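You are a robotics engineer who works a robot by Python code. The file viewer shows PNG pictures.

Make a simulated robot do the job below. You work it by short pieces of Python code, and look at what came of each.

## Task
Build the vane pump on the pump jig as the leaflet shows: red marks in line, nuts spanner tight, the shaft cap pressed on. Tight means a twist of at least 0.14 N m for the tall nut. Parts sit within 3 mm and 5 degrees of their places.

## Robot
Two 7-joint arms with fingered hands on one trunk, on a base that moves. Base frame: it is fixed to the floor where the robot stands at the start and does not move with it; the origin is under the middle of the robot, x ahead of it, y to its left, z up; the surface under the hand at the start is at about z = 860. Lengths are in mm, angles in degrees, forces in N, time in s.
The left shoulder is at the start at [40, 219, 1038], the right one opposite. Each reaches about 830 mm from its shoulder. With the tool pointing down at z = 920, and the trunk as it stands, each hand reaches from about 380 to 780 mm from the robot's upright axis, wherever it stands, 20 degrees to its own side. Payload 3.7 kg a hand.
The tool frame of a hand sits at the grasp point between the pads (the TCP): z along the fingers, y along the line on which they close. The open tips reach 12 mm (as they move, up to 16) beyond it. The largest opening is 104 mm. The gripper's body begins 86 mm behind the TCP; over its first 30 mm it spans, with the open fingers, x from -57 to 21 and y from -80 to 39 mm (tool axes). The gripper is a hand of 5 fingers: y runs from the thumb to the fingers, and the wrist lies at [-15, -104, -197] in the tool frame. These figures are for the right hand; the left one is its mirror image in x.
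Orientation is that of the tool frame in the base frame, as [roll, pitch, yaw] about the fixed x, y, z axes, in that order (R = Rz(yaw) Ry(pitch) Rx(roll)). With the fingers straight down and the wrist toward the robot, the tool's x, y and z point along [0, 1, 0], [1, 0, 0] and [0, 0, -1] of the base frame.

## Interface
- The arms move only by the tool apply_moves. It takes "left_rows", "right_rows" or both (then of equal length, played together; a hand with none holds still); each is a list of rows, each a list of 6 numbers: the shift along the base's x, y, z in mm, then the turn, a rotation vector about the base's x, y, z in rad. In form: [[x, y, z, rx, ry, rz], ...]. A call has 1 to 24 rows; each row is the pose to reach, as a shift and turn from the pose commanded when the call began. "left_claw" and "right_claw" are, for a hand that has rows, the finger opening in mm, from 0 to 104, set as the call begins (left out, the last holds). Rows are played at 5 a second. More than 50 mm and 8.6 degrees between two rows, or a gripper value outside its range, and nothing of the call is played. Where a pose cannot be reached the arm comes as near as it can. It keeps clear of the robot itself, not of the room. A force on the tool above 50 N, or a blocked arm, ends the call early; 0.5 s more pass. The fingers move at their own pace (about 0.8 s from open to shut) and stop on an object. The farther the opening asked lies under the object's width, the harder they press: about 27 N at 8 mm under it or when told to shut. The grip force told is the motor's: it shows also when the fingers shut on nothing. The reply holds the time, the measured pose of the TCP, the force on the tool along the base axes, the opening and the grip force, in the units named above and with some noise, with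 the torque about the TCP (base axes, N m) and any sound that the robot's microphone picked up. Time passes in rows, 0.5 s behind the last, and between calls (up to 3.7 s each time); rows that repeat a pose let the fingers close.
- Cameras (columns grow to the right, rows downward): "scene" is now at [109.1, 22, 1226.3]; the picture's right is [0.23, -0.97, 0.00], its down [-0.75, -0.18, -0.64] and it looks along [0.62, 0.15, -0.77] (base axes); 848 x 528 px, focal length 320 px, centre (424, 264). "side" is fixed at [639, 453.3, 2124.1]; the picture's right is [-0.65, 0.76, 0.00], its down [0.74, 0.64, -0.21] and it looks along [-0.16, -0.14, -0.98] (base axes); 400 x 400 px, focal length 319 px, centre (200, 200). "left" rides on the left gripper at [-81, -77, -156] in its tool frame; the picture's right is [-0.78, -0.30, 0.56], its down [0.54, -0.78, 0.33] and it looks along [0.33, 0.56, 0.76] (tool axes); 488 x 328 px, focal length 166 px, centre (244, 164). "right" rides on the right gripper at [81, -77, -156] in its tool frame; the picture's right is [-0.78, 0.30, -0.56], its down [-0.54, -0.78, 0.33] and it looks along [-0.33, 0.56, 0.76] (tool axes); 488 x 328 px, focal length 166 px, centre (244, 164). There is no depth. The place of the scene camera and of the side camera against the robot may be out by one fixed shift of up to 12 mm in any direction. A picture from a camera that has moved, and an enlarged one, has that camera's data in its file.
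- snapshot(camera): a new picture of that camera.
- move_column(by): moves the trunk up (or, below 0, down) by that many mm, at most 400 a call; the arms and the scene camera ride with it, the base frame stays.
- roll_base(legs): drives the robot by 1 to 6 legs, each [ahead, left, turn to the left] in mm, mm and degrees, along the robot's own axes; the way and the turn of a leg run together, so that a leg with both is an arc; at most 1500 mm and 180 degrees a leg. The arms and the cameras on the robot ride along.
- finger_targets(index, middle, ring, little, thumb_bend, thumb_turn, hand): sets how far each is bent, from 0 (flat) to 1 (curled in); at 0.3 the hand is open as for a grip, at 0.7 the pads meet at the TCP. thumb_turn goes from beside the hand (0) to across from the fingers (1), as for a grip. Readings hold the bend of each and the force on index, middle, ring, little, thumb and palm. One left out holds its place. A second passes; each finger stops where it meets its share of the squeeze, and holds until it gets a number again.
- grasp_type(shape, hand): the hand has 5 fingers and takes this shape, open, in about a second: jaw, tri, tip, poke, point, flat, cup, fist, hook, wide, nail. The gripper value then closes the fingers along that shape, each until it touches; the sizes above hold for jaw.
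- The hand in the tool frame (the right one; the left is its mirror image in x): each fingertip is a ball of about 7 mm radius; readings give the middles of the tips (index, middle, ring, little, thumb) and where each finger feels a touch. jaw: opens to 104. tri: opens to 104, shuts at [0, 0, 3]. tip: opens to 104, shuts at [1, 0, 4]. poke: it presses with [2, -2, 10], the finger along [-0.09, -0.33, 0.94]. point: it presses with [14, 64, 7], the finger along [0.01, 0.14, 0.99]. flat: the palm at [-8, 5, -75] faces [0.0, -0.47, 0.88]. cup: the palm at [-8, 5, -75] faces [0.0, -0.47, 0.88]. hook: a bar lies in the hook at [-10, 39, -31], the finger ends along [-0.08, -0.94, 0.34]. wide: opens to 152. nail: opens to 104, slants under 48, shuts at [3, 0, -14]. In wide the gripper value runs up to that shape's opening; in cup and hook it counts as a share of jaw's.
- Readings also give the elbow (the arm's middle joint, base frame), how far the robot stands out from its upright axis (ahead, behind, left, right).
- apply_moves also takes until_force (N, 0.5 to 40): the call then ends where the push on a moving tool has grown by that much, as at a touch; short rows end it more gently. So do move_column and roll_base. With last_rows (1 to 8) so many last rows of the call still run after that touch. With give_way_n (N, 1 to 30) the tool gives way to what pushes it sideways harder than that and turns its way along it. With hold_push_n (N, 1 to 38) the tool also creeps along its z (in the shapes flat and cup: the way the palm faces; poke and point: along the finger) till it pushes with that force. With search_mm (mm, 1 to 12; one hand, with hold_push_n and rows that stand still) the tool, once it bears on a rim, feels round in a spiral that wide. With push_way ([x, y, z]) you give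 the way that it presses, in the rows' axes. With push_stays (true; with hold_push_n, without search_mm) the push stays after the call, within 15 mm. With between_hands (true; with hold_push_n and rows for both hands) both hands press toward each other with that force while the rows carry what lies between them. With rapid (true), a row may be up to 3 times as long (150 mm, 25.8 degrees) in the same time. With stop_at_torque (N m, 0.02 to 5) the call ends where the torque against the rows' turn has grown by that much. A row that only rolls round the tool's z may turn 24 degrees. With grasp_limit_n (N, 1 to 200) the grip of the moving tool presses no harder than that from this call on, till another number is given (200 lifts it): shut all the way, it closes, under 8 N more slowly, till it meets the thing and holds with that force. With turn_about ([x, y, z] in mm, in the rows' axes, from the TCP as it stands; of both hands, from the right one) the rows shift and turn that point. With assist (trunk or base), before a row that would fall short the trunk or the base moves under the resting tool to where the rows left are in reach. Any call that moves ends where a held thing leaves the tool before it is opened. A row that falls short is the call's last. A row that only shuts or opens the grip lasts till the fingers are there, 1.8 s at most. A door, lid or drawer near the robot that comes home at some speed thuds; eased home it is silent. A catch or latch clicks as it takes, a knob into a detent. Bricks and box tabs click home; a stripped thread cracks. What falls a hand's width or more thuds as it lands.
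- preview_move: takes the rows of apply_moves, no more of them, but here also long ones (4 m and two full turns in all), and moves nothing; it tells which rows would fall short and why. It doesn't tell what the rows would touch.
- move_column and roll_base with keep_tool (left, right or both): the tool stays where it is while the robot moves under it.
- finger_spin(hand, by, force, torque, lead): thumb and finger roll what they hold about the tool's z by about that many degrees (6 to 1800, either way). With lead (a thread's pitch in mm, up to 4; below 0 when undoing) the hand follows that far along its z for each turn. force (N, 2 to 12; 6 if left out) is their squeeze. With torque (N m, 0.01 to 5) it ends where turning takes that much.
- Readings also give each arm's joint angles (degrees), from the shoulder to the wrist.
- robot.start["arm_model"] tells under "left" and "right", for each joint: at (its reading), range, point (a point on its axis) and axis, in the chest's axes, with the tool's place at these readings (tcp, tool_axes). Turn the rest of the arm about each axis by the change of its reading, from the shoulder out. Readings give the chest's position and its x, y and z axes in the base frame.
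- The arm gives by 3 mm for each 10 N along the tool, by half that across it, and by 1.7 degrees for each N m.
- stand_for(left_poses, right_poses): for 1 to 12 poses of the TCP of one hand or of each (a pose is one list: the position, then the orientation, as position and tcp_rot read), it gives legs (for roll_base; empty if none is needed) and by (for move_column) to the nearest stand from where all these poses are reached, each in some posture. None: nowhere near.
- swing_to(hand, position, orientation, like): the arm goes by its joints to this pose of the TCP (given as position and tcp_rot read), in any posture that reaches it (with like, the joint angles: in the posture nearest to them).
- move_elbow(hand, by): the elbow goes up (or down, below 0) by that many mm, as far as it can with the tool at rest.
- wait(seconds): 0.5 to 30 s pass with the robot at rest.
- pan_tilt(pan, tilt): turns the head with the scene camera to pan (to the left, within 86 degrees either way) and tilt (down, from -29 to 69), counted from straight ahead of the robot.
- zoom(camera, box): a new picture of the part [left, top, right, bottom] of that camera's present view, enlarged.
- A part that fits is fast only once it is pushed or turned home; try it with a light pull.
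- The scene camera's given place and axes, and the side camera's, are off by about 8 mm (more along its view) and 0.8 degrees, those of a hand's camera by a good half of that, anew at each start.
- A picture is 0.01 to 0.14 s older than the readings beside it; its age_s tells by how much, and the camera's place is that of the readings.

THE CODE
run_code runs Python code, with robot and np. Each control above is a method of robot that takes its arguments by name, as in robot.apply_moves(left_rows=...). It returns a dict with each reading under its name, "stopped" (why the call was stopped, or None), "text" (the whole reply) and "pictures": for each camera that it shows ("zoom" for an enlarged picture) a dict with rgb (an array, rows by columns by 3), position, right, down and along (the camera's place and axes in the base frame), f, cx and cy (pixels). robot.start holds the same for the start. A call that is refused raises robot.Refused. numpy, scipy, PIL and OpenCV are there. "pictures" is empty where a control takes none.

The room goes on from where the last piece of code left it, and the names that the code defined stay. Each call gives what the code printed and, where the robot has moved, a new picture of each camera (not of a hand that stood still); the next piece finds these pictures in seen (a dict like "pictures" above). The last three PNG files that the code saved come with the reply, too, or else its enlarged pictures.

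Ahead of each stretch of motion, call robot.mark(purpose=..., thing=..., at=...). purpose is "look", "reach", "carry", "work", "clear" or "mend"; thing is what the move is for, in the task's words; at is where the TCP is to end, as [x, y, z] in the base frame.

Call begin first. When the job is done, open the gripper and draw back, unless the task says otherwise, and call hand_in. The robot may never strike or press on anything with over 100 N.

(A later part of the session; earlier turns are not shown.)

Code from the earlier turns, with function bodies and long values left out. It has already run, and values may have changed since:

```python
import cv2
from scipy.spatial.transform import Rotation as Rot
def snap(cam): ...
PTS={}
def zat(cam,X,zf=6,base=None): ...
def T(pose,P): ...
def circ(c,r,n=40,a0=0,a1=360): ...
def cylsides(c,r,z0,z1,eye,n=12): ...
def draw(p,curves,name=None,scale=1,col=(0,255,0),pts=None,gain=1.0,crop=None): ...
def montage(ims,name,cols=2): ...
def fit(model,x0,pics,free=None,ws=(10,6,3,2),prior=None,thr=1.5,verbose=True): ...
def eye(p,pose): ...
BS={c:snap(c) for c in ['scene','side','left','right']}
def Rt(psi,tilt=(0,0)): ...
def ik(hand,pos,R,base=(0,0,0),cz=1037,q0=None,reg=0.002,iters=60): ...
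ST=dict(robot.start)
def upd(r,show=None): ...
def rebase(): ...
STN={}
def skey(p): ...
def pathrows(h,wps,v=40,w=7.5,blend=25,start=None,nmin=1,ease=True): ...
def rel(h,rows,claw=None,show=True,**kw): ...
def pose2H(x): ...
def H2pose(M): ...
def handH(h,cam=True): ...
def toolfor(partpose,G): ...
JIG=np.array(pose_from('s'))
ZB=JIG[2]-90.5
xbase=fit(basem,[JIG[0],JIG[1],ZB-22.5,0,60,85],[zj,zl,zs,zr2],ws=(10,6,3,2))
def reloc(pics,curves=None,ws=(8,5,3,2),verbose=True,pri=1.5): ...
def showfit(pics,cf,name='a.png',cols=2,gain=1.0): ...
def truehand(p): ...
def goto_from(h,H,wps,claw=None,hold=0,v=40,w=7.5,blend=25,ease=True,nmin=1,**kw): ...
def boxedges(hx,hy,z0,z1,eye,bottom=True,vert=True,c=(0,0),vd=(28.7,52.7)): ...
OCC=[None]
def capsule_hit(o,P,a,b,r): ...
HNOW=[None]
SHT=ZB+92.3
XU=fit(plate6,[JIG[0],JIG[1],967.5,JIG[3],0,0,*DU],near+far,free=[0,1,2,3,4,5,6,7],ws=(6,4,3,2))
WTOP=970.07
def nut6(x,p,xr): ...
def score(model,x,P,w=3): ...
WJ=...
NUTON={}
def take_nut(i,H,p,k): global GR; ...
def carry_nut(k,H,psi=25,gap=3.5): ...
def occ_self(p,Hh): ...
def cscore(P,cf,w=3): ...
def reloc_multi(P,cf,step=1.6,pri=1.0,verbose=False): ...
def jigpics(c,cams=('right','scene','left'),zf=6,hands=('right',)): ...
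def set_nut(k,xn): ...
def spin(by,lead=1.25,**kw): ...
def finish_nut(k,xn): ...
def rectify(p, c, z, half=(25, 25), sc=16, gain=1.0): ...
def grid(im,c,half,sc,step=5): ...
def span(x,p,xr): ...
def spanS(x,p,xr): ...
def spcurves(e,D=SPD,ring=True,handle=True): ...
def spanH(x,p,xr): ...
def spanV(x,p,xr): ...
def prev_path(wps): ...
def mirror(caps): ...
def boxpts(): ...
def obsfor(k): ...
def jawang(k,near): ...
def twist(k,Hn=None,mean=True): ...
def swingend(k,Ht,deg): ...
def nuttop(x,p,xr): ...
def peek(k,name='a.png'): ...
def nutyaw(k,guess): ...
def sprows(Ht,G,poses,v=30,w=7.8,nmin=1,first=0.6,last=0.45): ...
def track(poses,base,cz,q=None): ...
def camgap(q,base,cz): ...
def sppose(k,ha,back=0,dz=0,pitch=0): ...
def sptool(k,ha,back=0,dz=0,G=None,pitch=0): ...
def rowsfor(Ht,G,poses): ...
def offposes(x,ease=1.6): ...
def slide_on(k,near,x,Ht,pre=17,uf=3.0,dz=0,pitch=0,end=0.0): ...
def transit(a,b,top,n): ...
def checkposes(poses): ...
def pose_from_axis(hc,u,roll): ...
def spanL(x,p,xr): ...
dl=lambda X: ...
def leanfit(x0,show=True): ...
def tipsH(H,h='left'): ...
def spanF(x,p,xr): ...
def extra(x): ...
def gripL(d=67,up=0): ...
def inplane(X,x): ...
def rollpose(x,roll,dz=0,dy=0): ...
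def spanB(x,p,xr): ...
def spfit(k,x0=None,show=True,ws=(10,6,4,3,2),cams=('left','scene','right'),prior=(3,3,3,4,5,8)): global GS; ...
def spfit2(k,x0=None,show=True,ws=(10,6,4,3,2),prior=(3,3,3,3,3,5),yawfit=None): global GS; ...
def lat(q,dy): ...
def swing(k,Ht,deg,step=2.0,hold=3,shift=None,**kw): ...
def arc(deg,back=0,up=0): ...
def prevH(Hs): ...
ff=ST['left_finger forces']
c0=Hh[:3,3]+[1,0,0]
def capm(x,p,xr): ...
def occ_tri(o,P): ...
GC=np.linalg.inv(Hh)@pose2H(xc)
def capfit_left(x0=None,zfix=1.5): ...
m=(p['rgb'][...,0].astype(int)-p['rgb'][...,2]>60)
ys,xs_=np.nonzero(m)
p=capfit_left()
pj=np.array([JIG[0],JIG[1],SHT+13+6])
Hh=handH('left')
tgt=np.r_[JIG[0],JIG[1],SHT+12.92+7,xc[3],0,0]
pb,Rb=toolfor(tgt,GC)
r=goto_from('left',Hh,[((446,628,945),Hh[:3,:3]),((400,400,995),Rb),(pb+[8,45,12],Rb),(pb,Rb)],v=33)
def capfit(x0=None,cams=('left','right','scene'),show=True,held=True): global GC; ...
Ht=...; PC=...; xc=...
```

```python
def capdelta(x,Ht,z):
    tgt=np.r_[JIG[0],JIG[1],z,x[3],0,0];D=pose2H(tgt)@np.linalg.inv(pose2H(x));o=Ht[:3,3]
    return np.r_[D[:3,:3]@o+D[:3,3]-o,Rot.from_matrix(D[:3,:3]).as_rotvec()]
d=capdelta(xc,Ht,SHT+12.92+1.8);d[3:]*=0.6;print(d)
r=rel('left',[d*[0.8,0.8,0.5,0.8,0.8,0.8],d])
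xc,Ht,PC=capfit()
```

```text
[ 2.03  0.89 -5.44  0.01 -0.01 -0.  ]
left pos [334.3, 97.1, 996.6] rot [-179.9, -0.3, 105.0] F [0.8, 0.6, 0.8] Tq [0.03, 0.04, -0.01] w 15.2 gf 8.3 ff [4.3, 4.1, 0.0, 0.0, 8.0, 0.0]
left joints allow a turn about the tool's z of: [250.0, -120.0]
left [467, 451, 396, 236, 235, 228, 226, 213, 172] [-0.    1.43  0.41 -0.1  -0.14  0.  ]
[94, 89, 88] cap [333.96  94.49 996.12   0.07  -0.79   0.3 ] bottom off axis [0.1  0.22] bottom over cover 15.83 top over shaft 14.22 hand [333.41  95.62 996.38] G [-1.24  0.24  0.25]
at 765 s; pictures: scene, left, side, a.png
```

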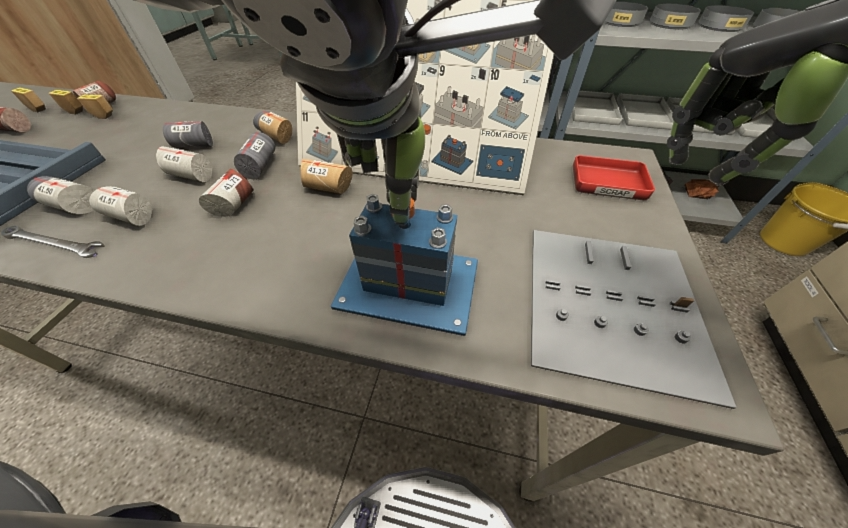

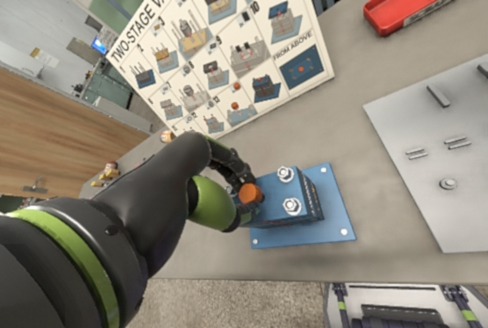

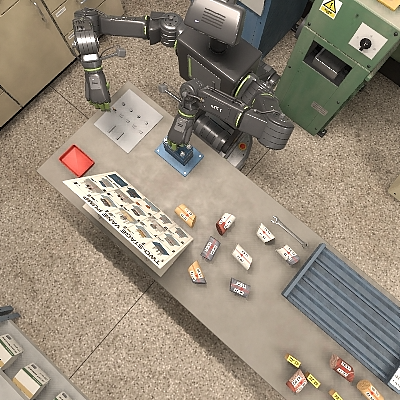

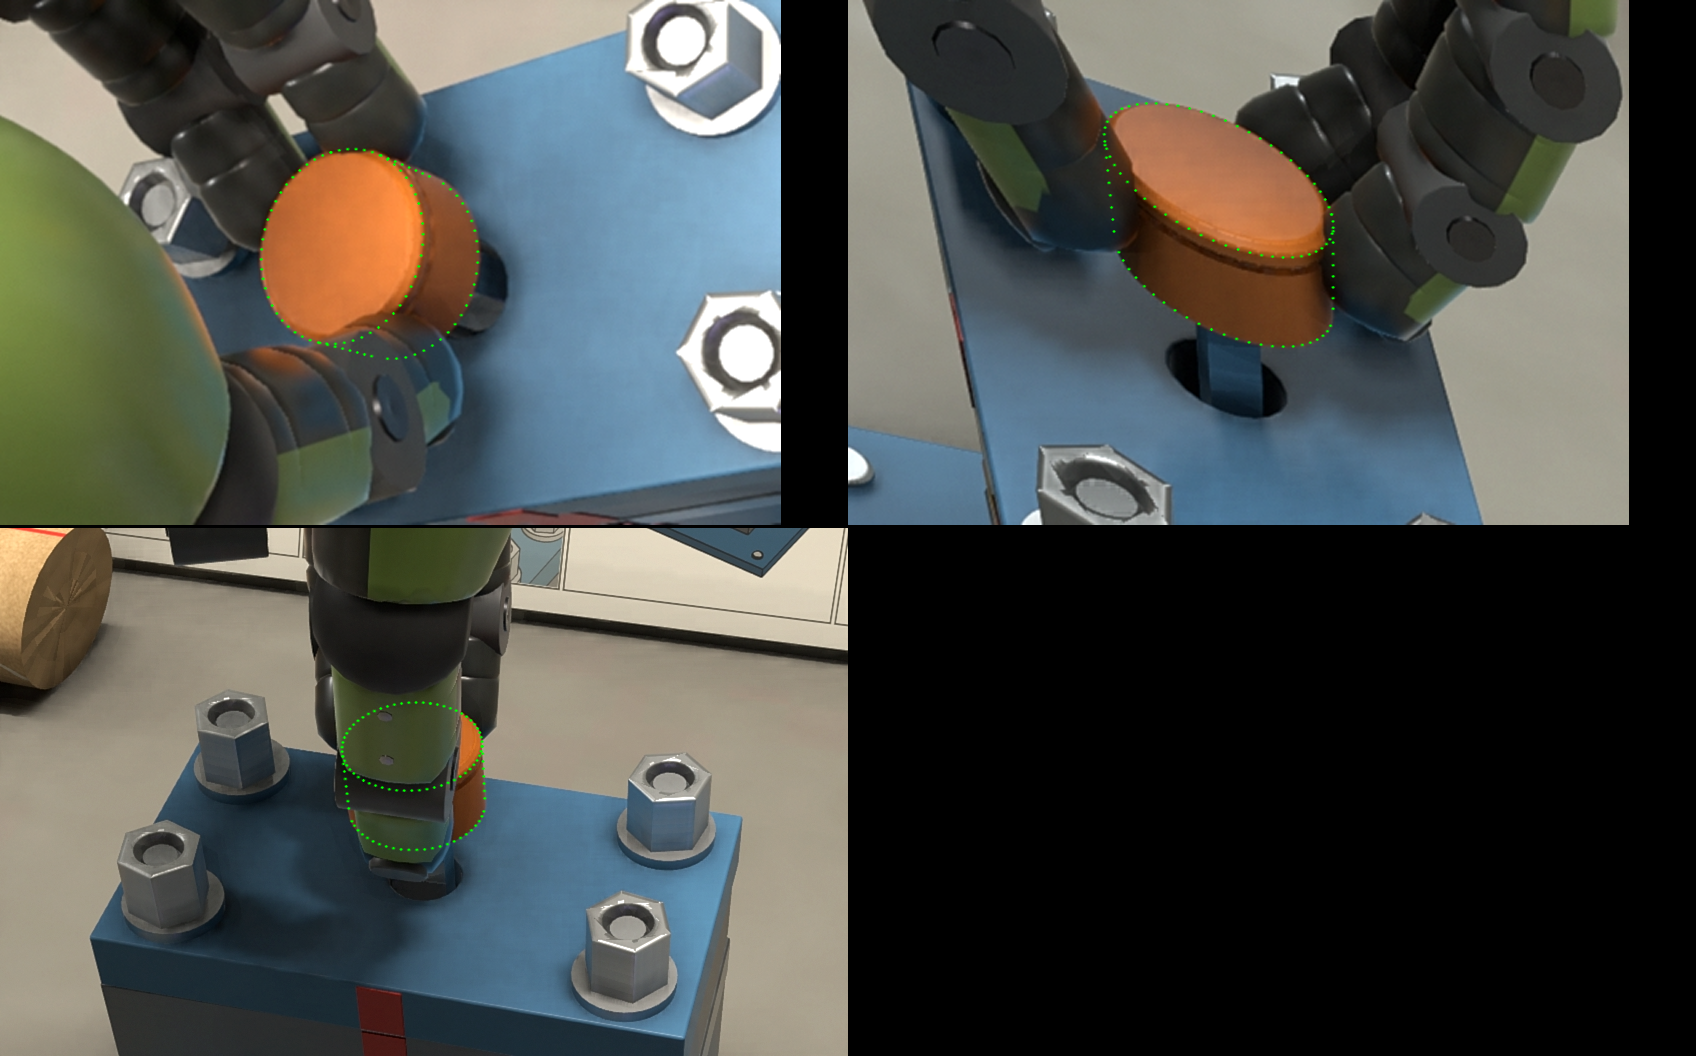

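```python
robot.mark(purpose='work',thing='shaft cap onto the shaft',at=[333.4,95.5,985])
r=rel('left',[[-0.1,-0.15,-z] for z in(1.2,2.4,3.8,5.4,7,8.6,10.2,11.8,13.2)],until_force=4)
print(ST['left_fingertips'],ST['left_touch'])
xc,Ht,PC=capfit()
```

```text
left pos [333.8, 96.9, 984.3] rot [-180.0, -0.2, 105.0] F [-0.7, -0.8, 2.4] Tq [-0.01, 0.02, -0.03] w 15.3 gf 11.7 ff [5.4, 5.5, 0.0, 0.0, 9.5, 0.1]
left joints allow a turn about the tool's z of: [250.0, -120.0]
[[-8.1, 13.4, 3.5], [9.3, 12.6, 3.9], [24.8, -3.7, -65.8], [37.3, -4.3, -71.2], [0.4, -17.1, 2.9]] [[-6.1, 9.8, 3.3], [7.2, 8.5, 4.0], None, None, [-0.6, -12.3, 1.3]]
left [469, 467, 464, 417, 265, 255, 247, 207, 189] [ 0.84  1.16 -0.22 -0.03 -0.02 -0.04]
[88, 83, 82] cap [333.91  94.03 985.23   0.09   0.35   1.19] bottom off axis [-0.15  0.01] bottom over cover 4.94 top over shaft 3.33 hand [333.35  95.28 984.23] G [-1.35  0.2  -1.01]
at 768 s; pictures: scene, left, side, a.png
```

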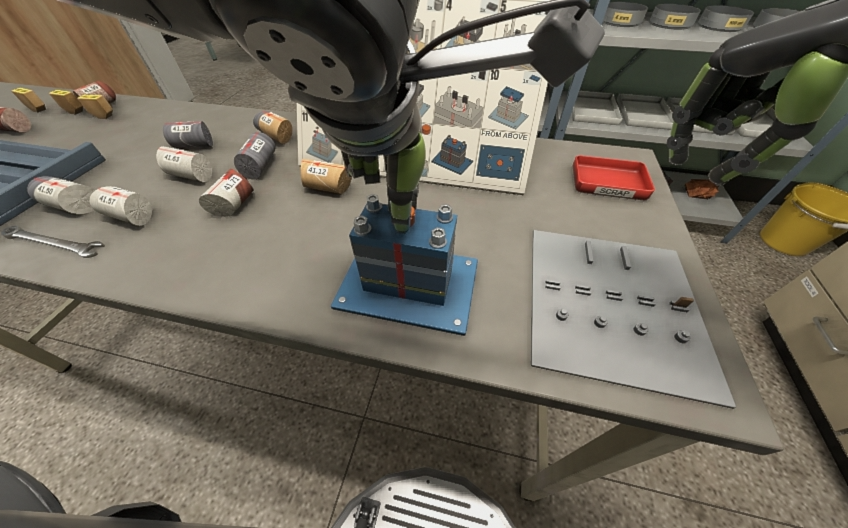

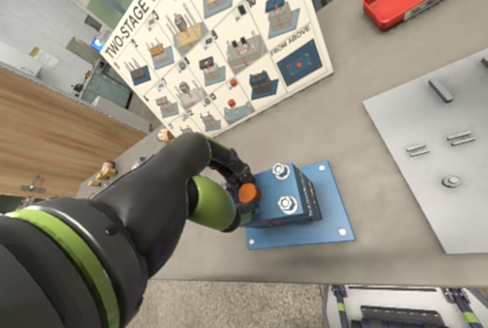

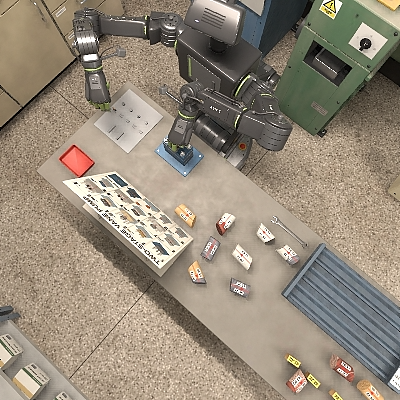

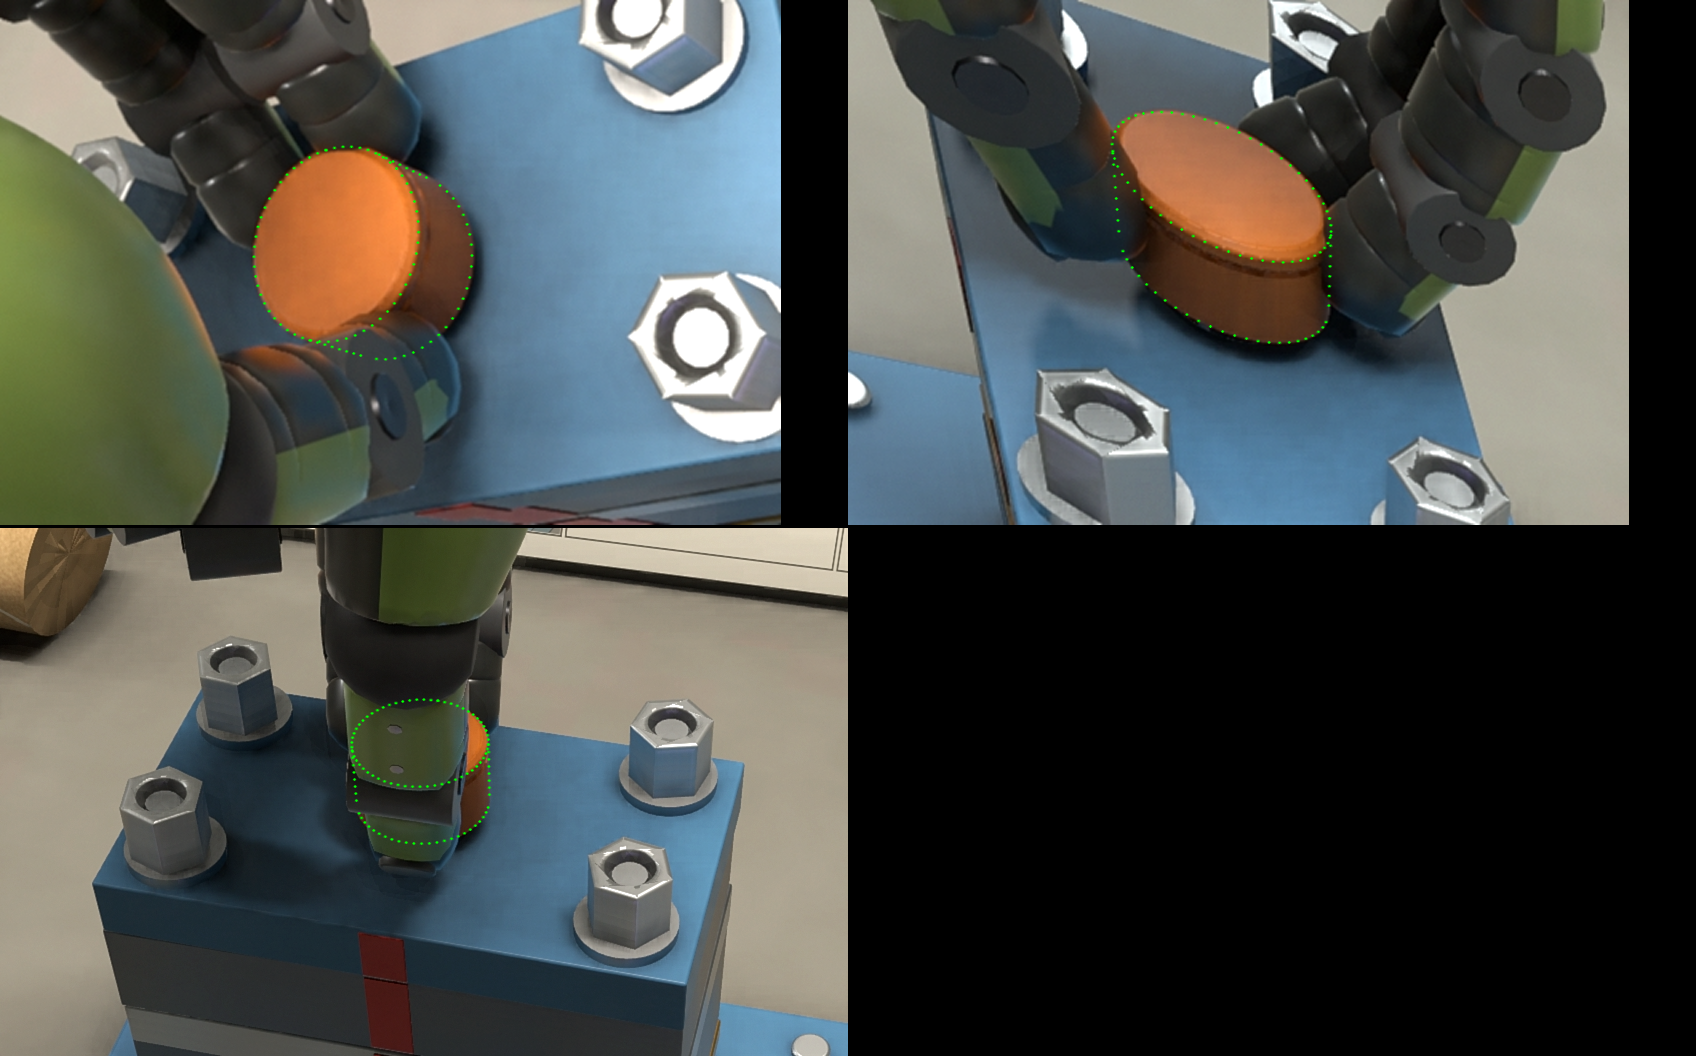

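```python
robot.mark(purpose='work',thing='press the shaft cap home',at=[333.4,95.3,982])
r=rel('left',[[0,0,0]]*8,claw=0,grasp_limit_n=24,hold_push_n=15)
print(ST['text'].split('head pan')[1]);print(ST['left_mean force'],ST['left_fingertips'],ST['left_touch'])
xc,Ht,PC=capfit(x0=xc,held=False)
```

```text
left pos [335.4, 95.3, 982.1] rot [179.6, 0.1, 105.1] F [-0.6, -0.9, 14.5] Tq [0.02, 0.0, -0.01] w 14.8 gf 24.2 ff [14.1, 13.1, 0.1, 0.0, 25.2, 0.0]
left joints allow a turn about the tool's z of: [250.0, -110.0] | heard: snap
, tilt: [13.4, 50.5]
heard: snap
[-0.73, 0.04, 12.38] [[-7.9, 13.1, 3.6], [10.7, 12.1, 2.9], [24.8, -3.7, -65.8], [37.3, -4.3, -71.2], [1.3, -16.9, 2.6]] [[-6.1, 9.7, 3.1], [8.5, 8.8, 4.3], None, None, [1.1, -12.3, 1.9]]
left [479, 475, 468, 258, 253, 248, 234, 221, 170] [ 1.44  1.29 -0.75  0.01 -0.05 -0.  ]
[92, 90, 87] cap [333.46  93.86 985.34   0.09   1.17   0.02] bottom off axis [-0.34  0.03] bottom over cover 5.05 top over shaft 3.44 hand [333.18  94.45 982.15] G [-1.35  0.2  -1.01]
at 769 s; pictures: scene, side, a.png
```

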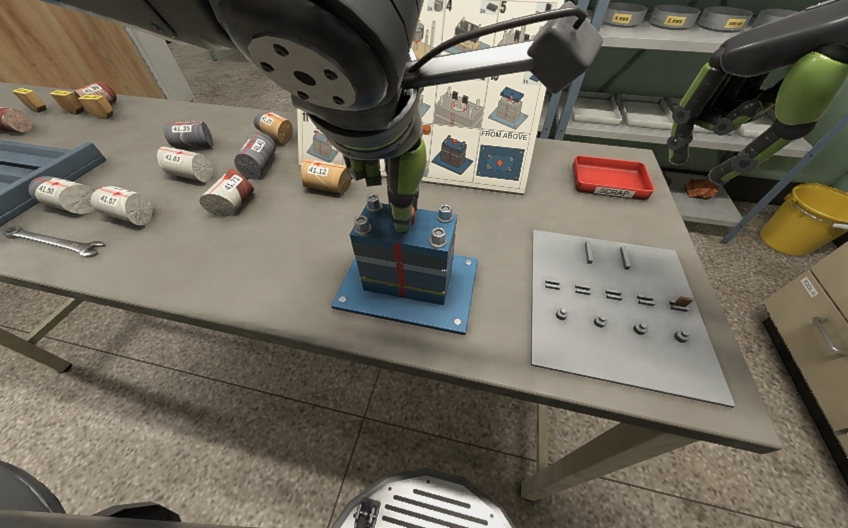

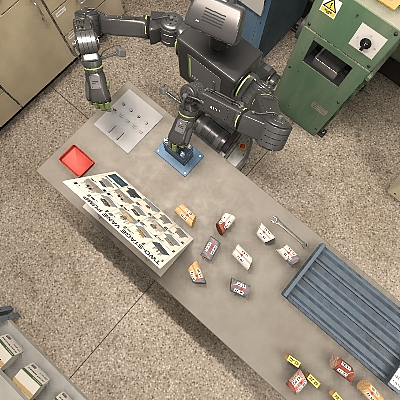

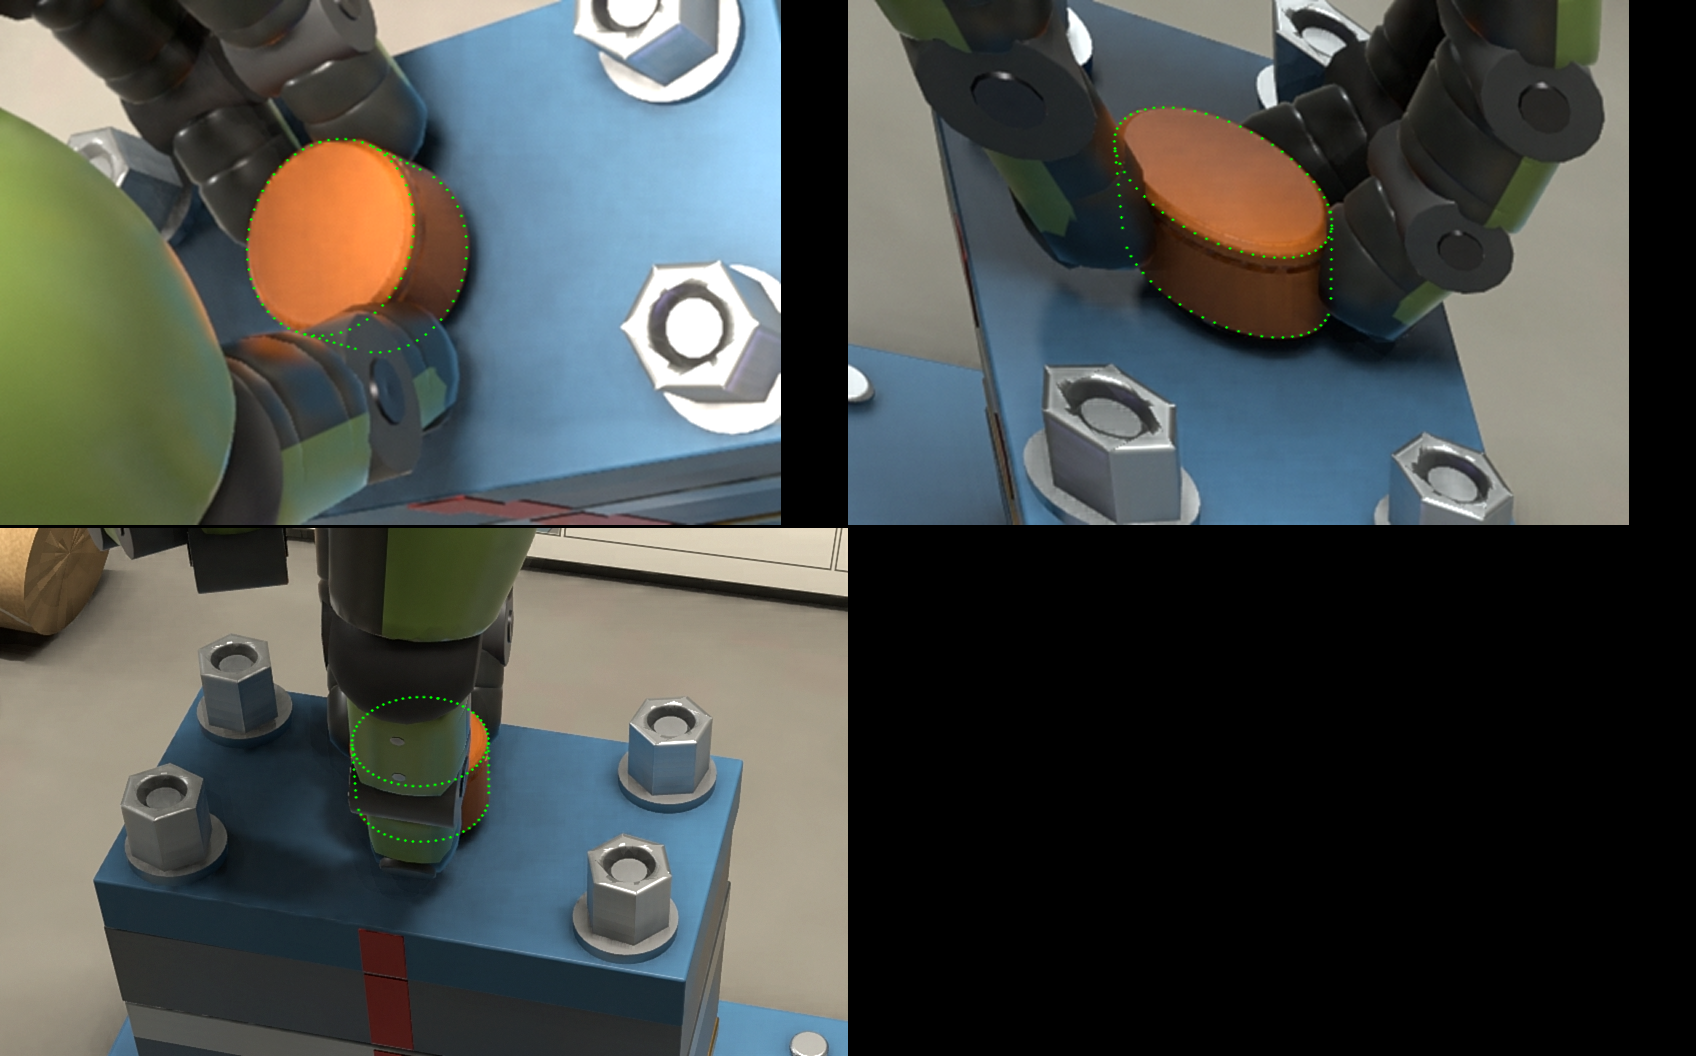

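```python
robot.mark(purpose='work',thing='try the shaft cap with a light pull',at=[333.3,94.8,986])
r=rel('left',[[0,0,2.5],[0,0,4.8],[0,0,6.3],[0,0,6.3],[0,0,6.3]]);print(ST['left_mean force'])
fz=ST['left_mean force'][2]
if fz>-1.2:
    dz=float(np.clip((fz+2.0)*0.42,0.4,2.5));r=rel('left',[[0,0,dz]]*4);print(dz,ST['left_mean force'])
xc2,Ht,PC=capfit(x0=xc,held=False)
```

```text
left pos [333.5, 96.0, 983.5] rot [-180.0, -0.3, 104.9] F [-0.3, -2.7, 1.9] Tq [-0.02, -0.03, -0.04] w 14.1 gf 24.1 ff [13.9, 14.2, 0.0, 0.0, 23.4, 0.1]
left joints allow a turn about the tool's z of: [250.0, -120.0]
[-0.52, -2.99, 2.58]
left pos [333.8, 95.6, 984.8] rot [-180.0, -0.4, 104.9] F [-1.1, -2.8, -0.2] Tq [0.0, -0.05, -0.03] w 14.1 gf 23.7 ff [13.4, 10.8, 0.0, 0.0, 23.3, 0.1]
left joints allow a turn about the tool's z of: [250.0, -120.0]
1.9236 [-0.78, -2.55, 0.27]
left [460, 459, 458, 437, 271, 257, 244, 224, 203] [ 0.23  0.71 -0.57  0.03  0.    0.  ]
[86, 81, 81] cap [333.54  93.71 985.37   0.09   0.31  -0.14] bottom off axis [-0.21 -0.31] bottom over cover 5.08 top over shaft 3.47 hand [333.1   94.53 983.73] G [-1.35  0.2  -1.01]
at 771 s; pictures: scene, side, a.png
```

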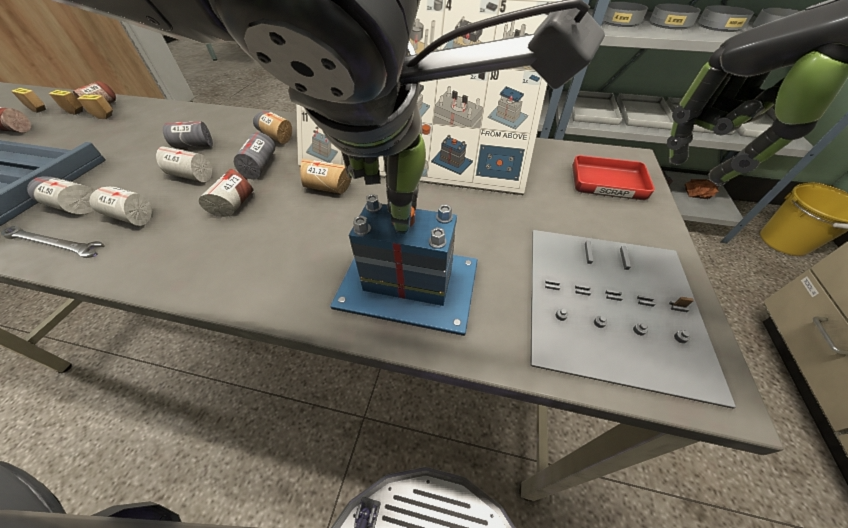

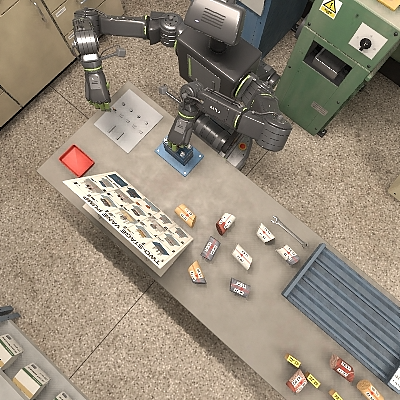

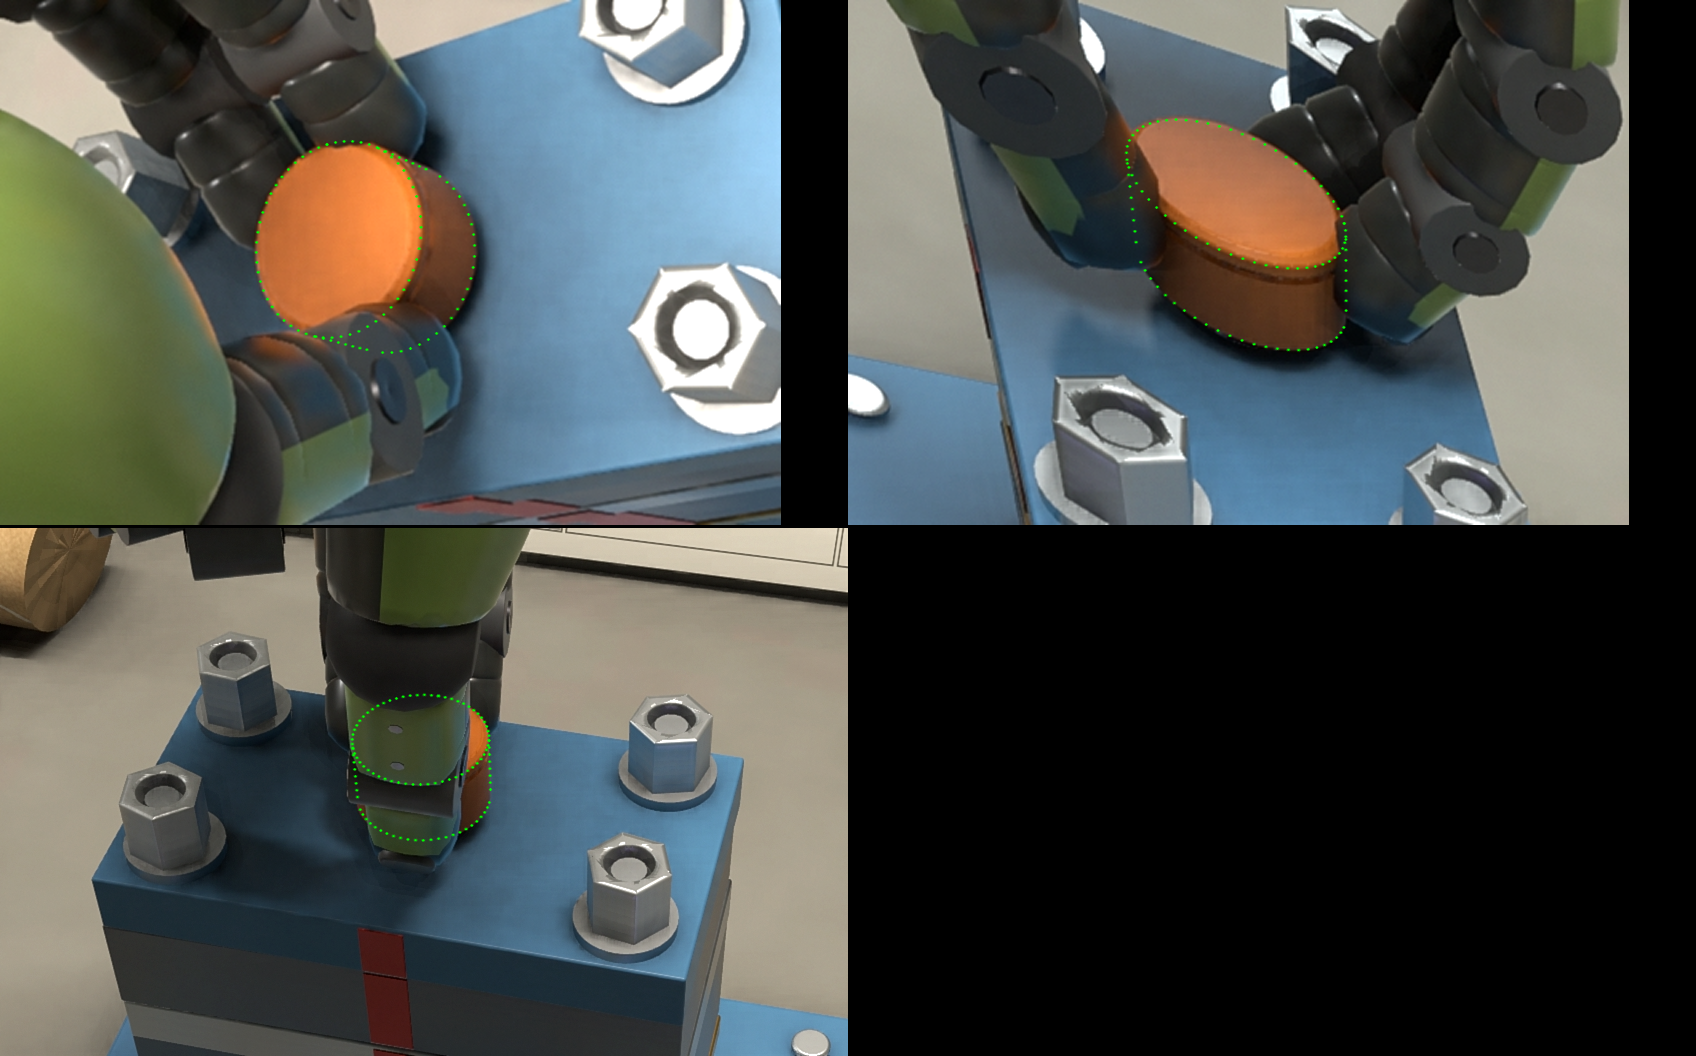

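```python
r=rel('left',[[-0.2,-1.0,1.1],[-0.2,-1.0,2.1],[-0.2,-1.0,2.1],[-0.2,-1.0,2.1]]);print(ST['left_mean force'])
xc2,Ht,PC=capfit(x0=xc,held=False)
```

```text
left pos [334.4, 95.9, 984.8] rot [179.9, -0.4, 105.2] F [-0.2, 0.7, -4.5] Tq [0.06, -0.06, 0.08] w 12.2 gf 23.8 ff [10.9, 11.1, 0.0, 0.0, 21.7, 0.0]
left joints allow a turn about the tool's z of: [250.0, -120.0]
[-0.16, 0.27, -3.77]
left [475, 464, 461, 266, 248, 244, 236, 228, 154] [ 1.18  0.47 -1.42 -0.1  -0.02 -0.02]
[85, 85, 84] cap [333.49  93.69 985.42   0.09   0.38  -0.15] bottom off axis [-0.27 -0.32] bottom over cover 5.13 top over shaft 3.52 hand [332.7   94.6  984.62] G [-1.35  0.2  -1.01]
at 773 s; pictures: scene, side, a.png
```

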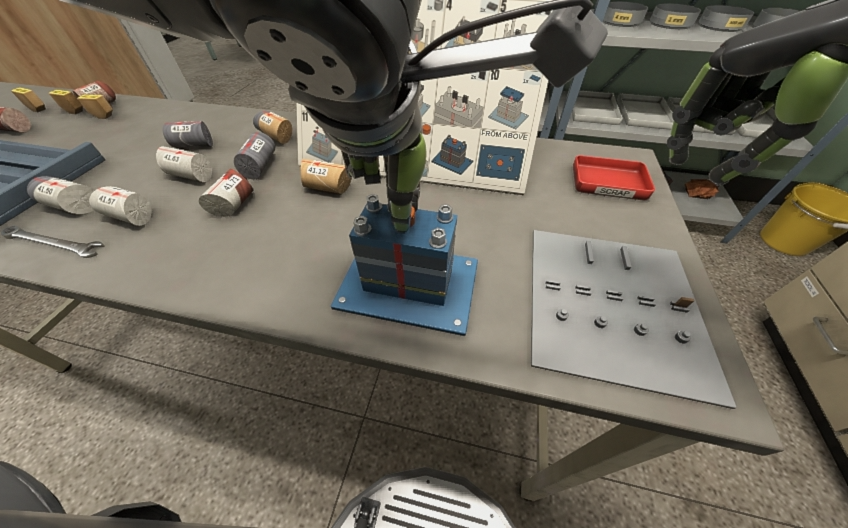

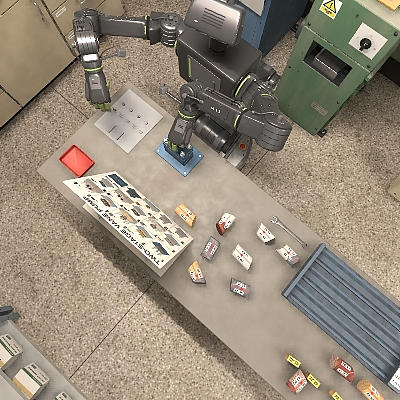

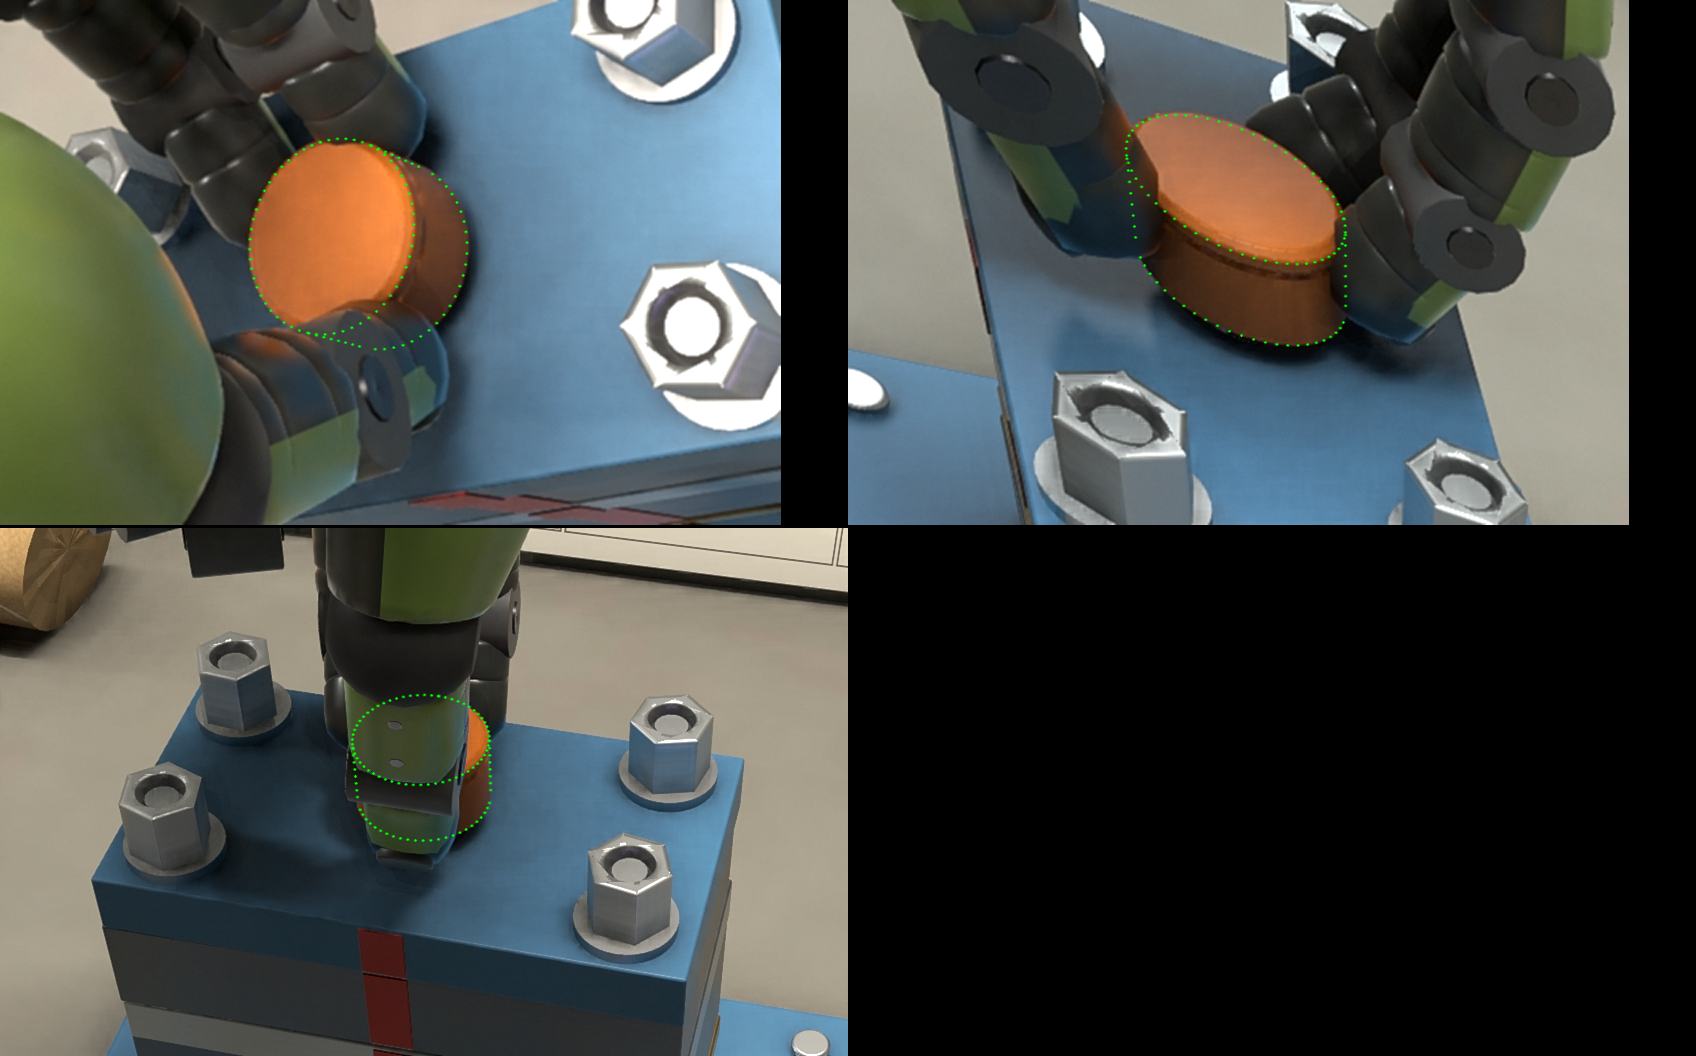

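```python
robot.mark(purpose='clear',thing='shaft cap',at=[350,320,1060])
r=rel('left',[[0,0,-1.4],[0,0,-1.4],[0,0,-1.4],[0,0,5],[0,0,18],[0,2,34]],claw=36)
rows=pathrows('left',[((342,170,1055),Rt(8)),((352,330,1062),Rt(-5))],v=38)
r=upd(robot.apply_moves(left_rows=rows,right_rows=[[0.0]*6]*len(rows),left_claw=80.0,right_claw=80.0),['left','right']);print(ST['text'].split('head pan')[1])
xc3,Ht,PC=capfit(x0=xc,held=False,show=False)
a=zat('scene',[JIG[0],JIG[1],935],3.2,BS['scene']);b=zat('right',[JIG[0],JIG[1],930],2.6,BS['right']);c_=zat('left',[JIG[0],JIG[1],940],2.6,BS['left']);d=zat('side',[JIG[0],JIG[1],950],7,BS['side'])
montage([draw(a,[]),draw(b,[],scale=1.6),draw(c_,[],scale=1.6),draw(d,[],scale=1.3)],'a.png',2)
```

```text
left pos [333.0, 96.6, 1019.8] rot [180.0, -0.3, 105.2] F [0.1, -0.2, -0.7] Tq [-0.01, 0.02, 0.0] w 36.4 gf 0.1 ff [0.0, 0.0, 0.0, 0.0, 0.1, 0.0]
left joints allow a turn about the tool's z of: [240.0, -120.0]
left pos [354.7, 331.3, 1062.0] rot [-179.8, -0.3, 84.9] F [0.6, 0.3, 0.2] Tq [-0.02, -0.01, -0.04] w 80.1 gf 0.1 ff [0.1, 0.0, 0.0, 0.1, 0.0, 0.0]
right pos [405.6, -172.7, 1036.0] rot [179.7, -0.1, 135.3] F [0.0, -0.1, -1.0] Tq [-0.02, 0.0, -0.01] w 78.7 gf 0.0 ff [0.1, 0.0, 0.0, 0.0, 0.0, 0.0]
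, tilt: [13.4, 50.5]
left [310, 308, 305, 296, 295, 175, 159, 137, 137] [-0.3   0.39 -1.61 -0.01 -0.    0.  ]
[142, 140, 136] cap [333.63  93.94 985.15   0.09  -0.16  -0.32] bottom off axis [-0.09 -0.19] bottom over cover 4.86 top over shaft 3.25 hand [ 351.75  331.53 1062.05] G [-1.35  0.2  -1.01]
at 777 s; pictures: scene, right, left, side, a.png
```

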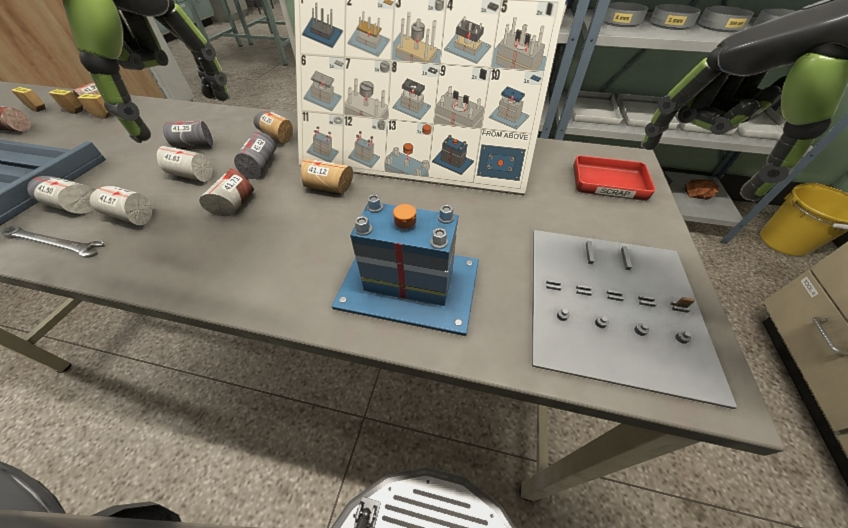

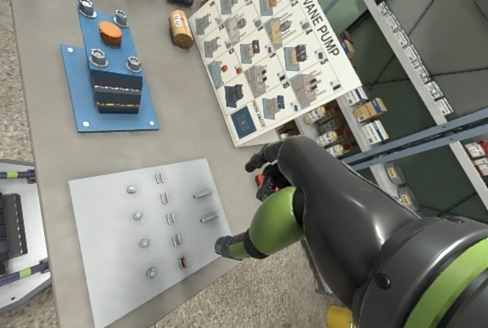

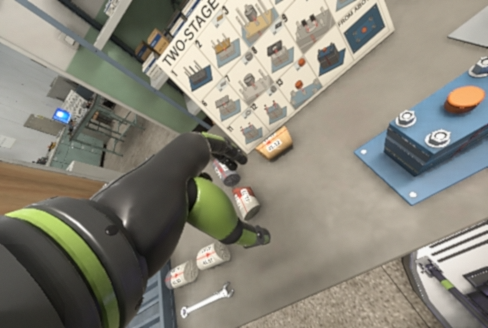

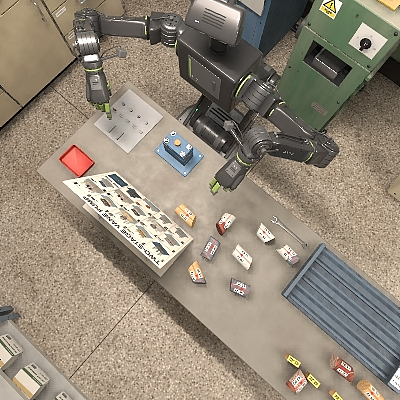

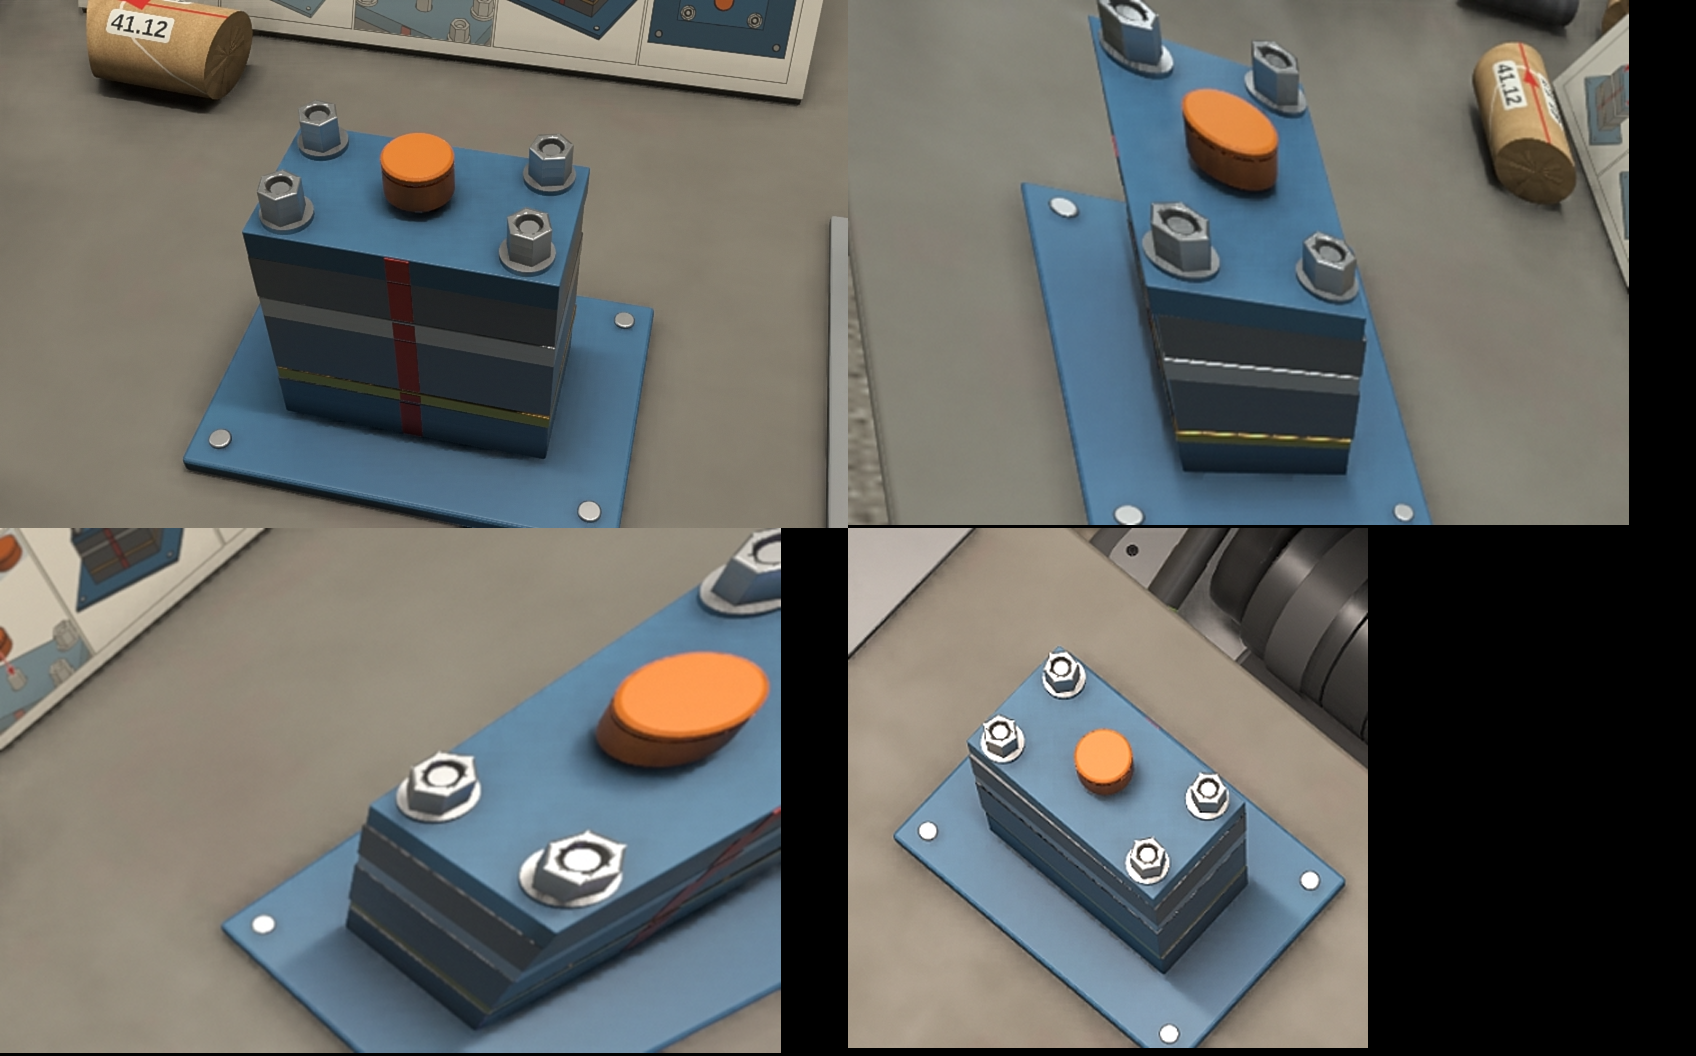

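```python
for k in('FL','FR','NR','NL'):
    P=[zat(cm,NUTON[k][:3]-[0,0,5],8,BS[cm]) for cm in('scene','right')]
    best=[]
    for d in(-20,-10,0,10,20):
        x=fit(nut6,NUTON[k]+[0,0,0,d,0,0],P,ws=(7,4,3,2),free=range(4),prior=[.5,.5,1,20,1,1],verbose=False);best.append((score(nut6,x,P),x))
    best.sort(key=lambda b:-b[0]);x=best[0][1];print(k,'after tightening',round(NUTON[k][3]%60,1),'now',round(x[3]%60,1),'gap to washer',round(x[2]-12.05-WTOP,2))
s0=robot.start['pictures']['side']['rgb'];s1=snap('side')['rgb']
up=lambda im:cv2.resize(np.ascontiguousarray(im),None,fx=2.2,fy=2.2,interpolation=cv2.INTER_CUBIC)
montage([up(s0),up(s1)],'a.png',2)
```

```text
FL after tightening 55.6 now 53.0 gap to washer -0.36
FR after tightening 16.9 now 17.6 gap to washer -0.26
NR after tightening 49.4 now 50.3 gap to washer -0.18
NL after tightening 37.9 now 39.2 gap to washer -0.35
at 777 s; pictures: a.png
```

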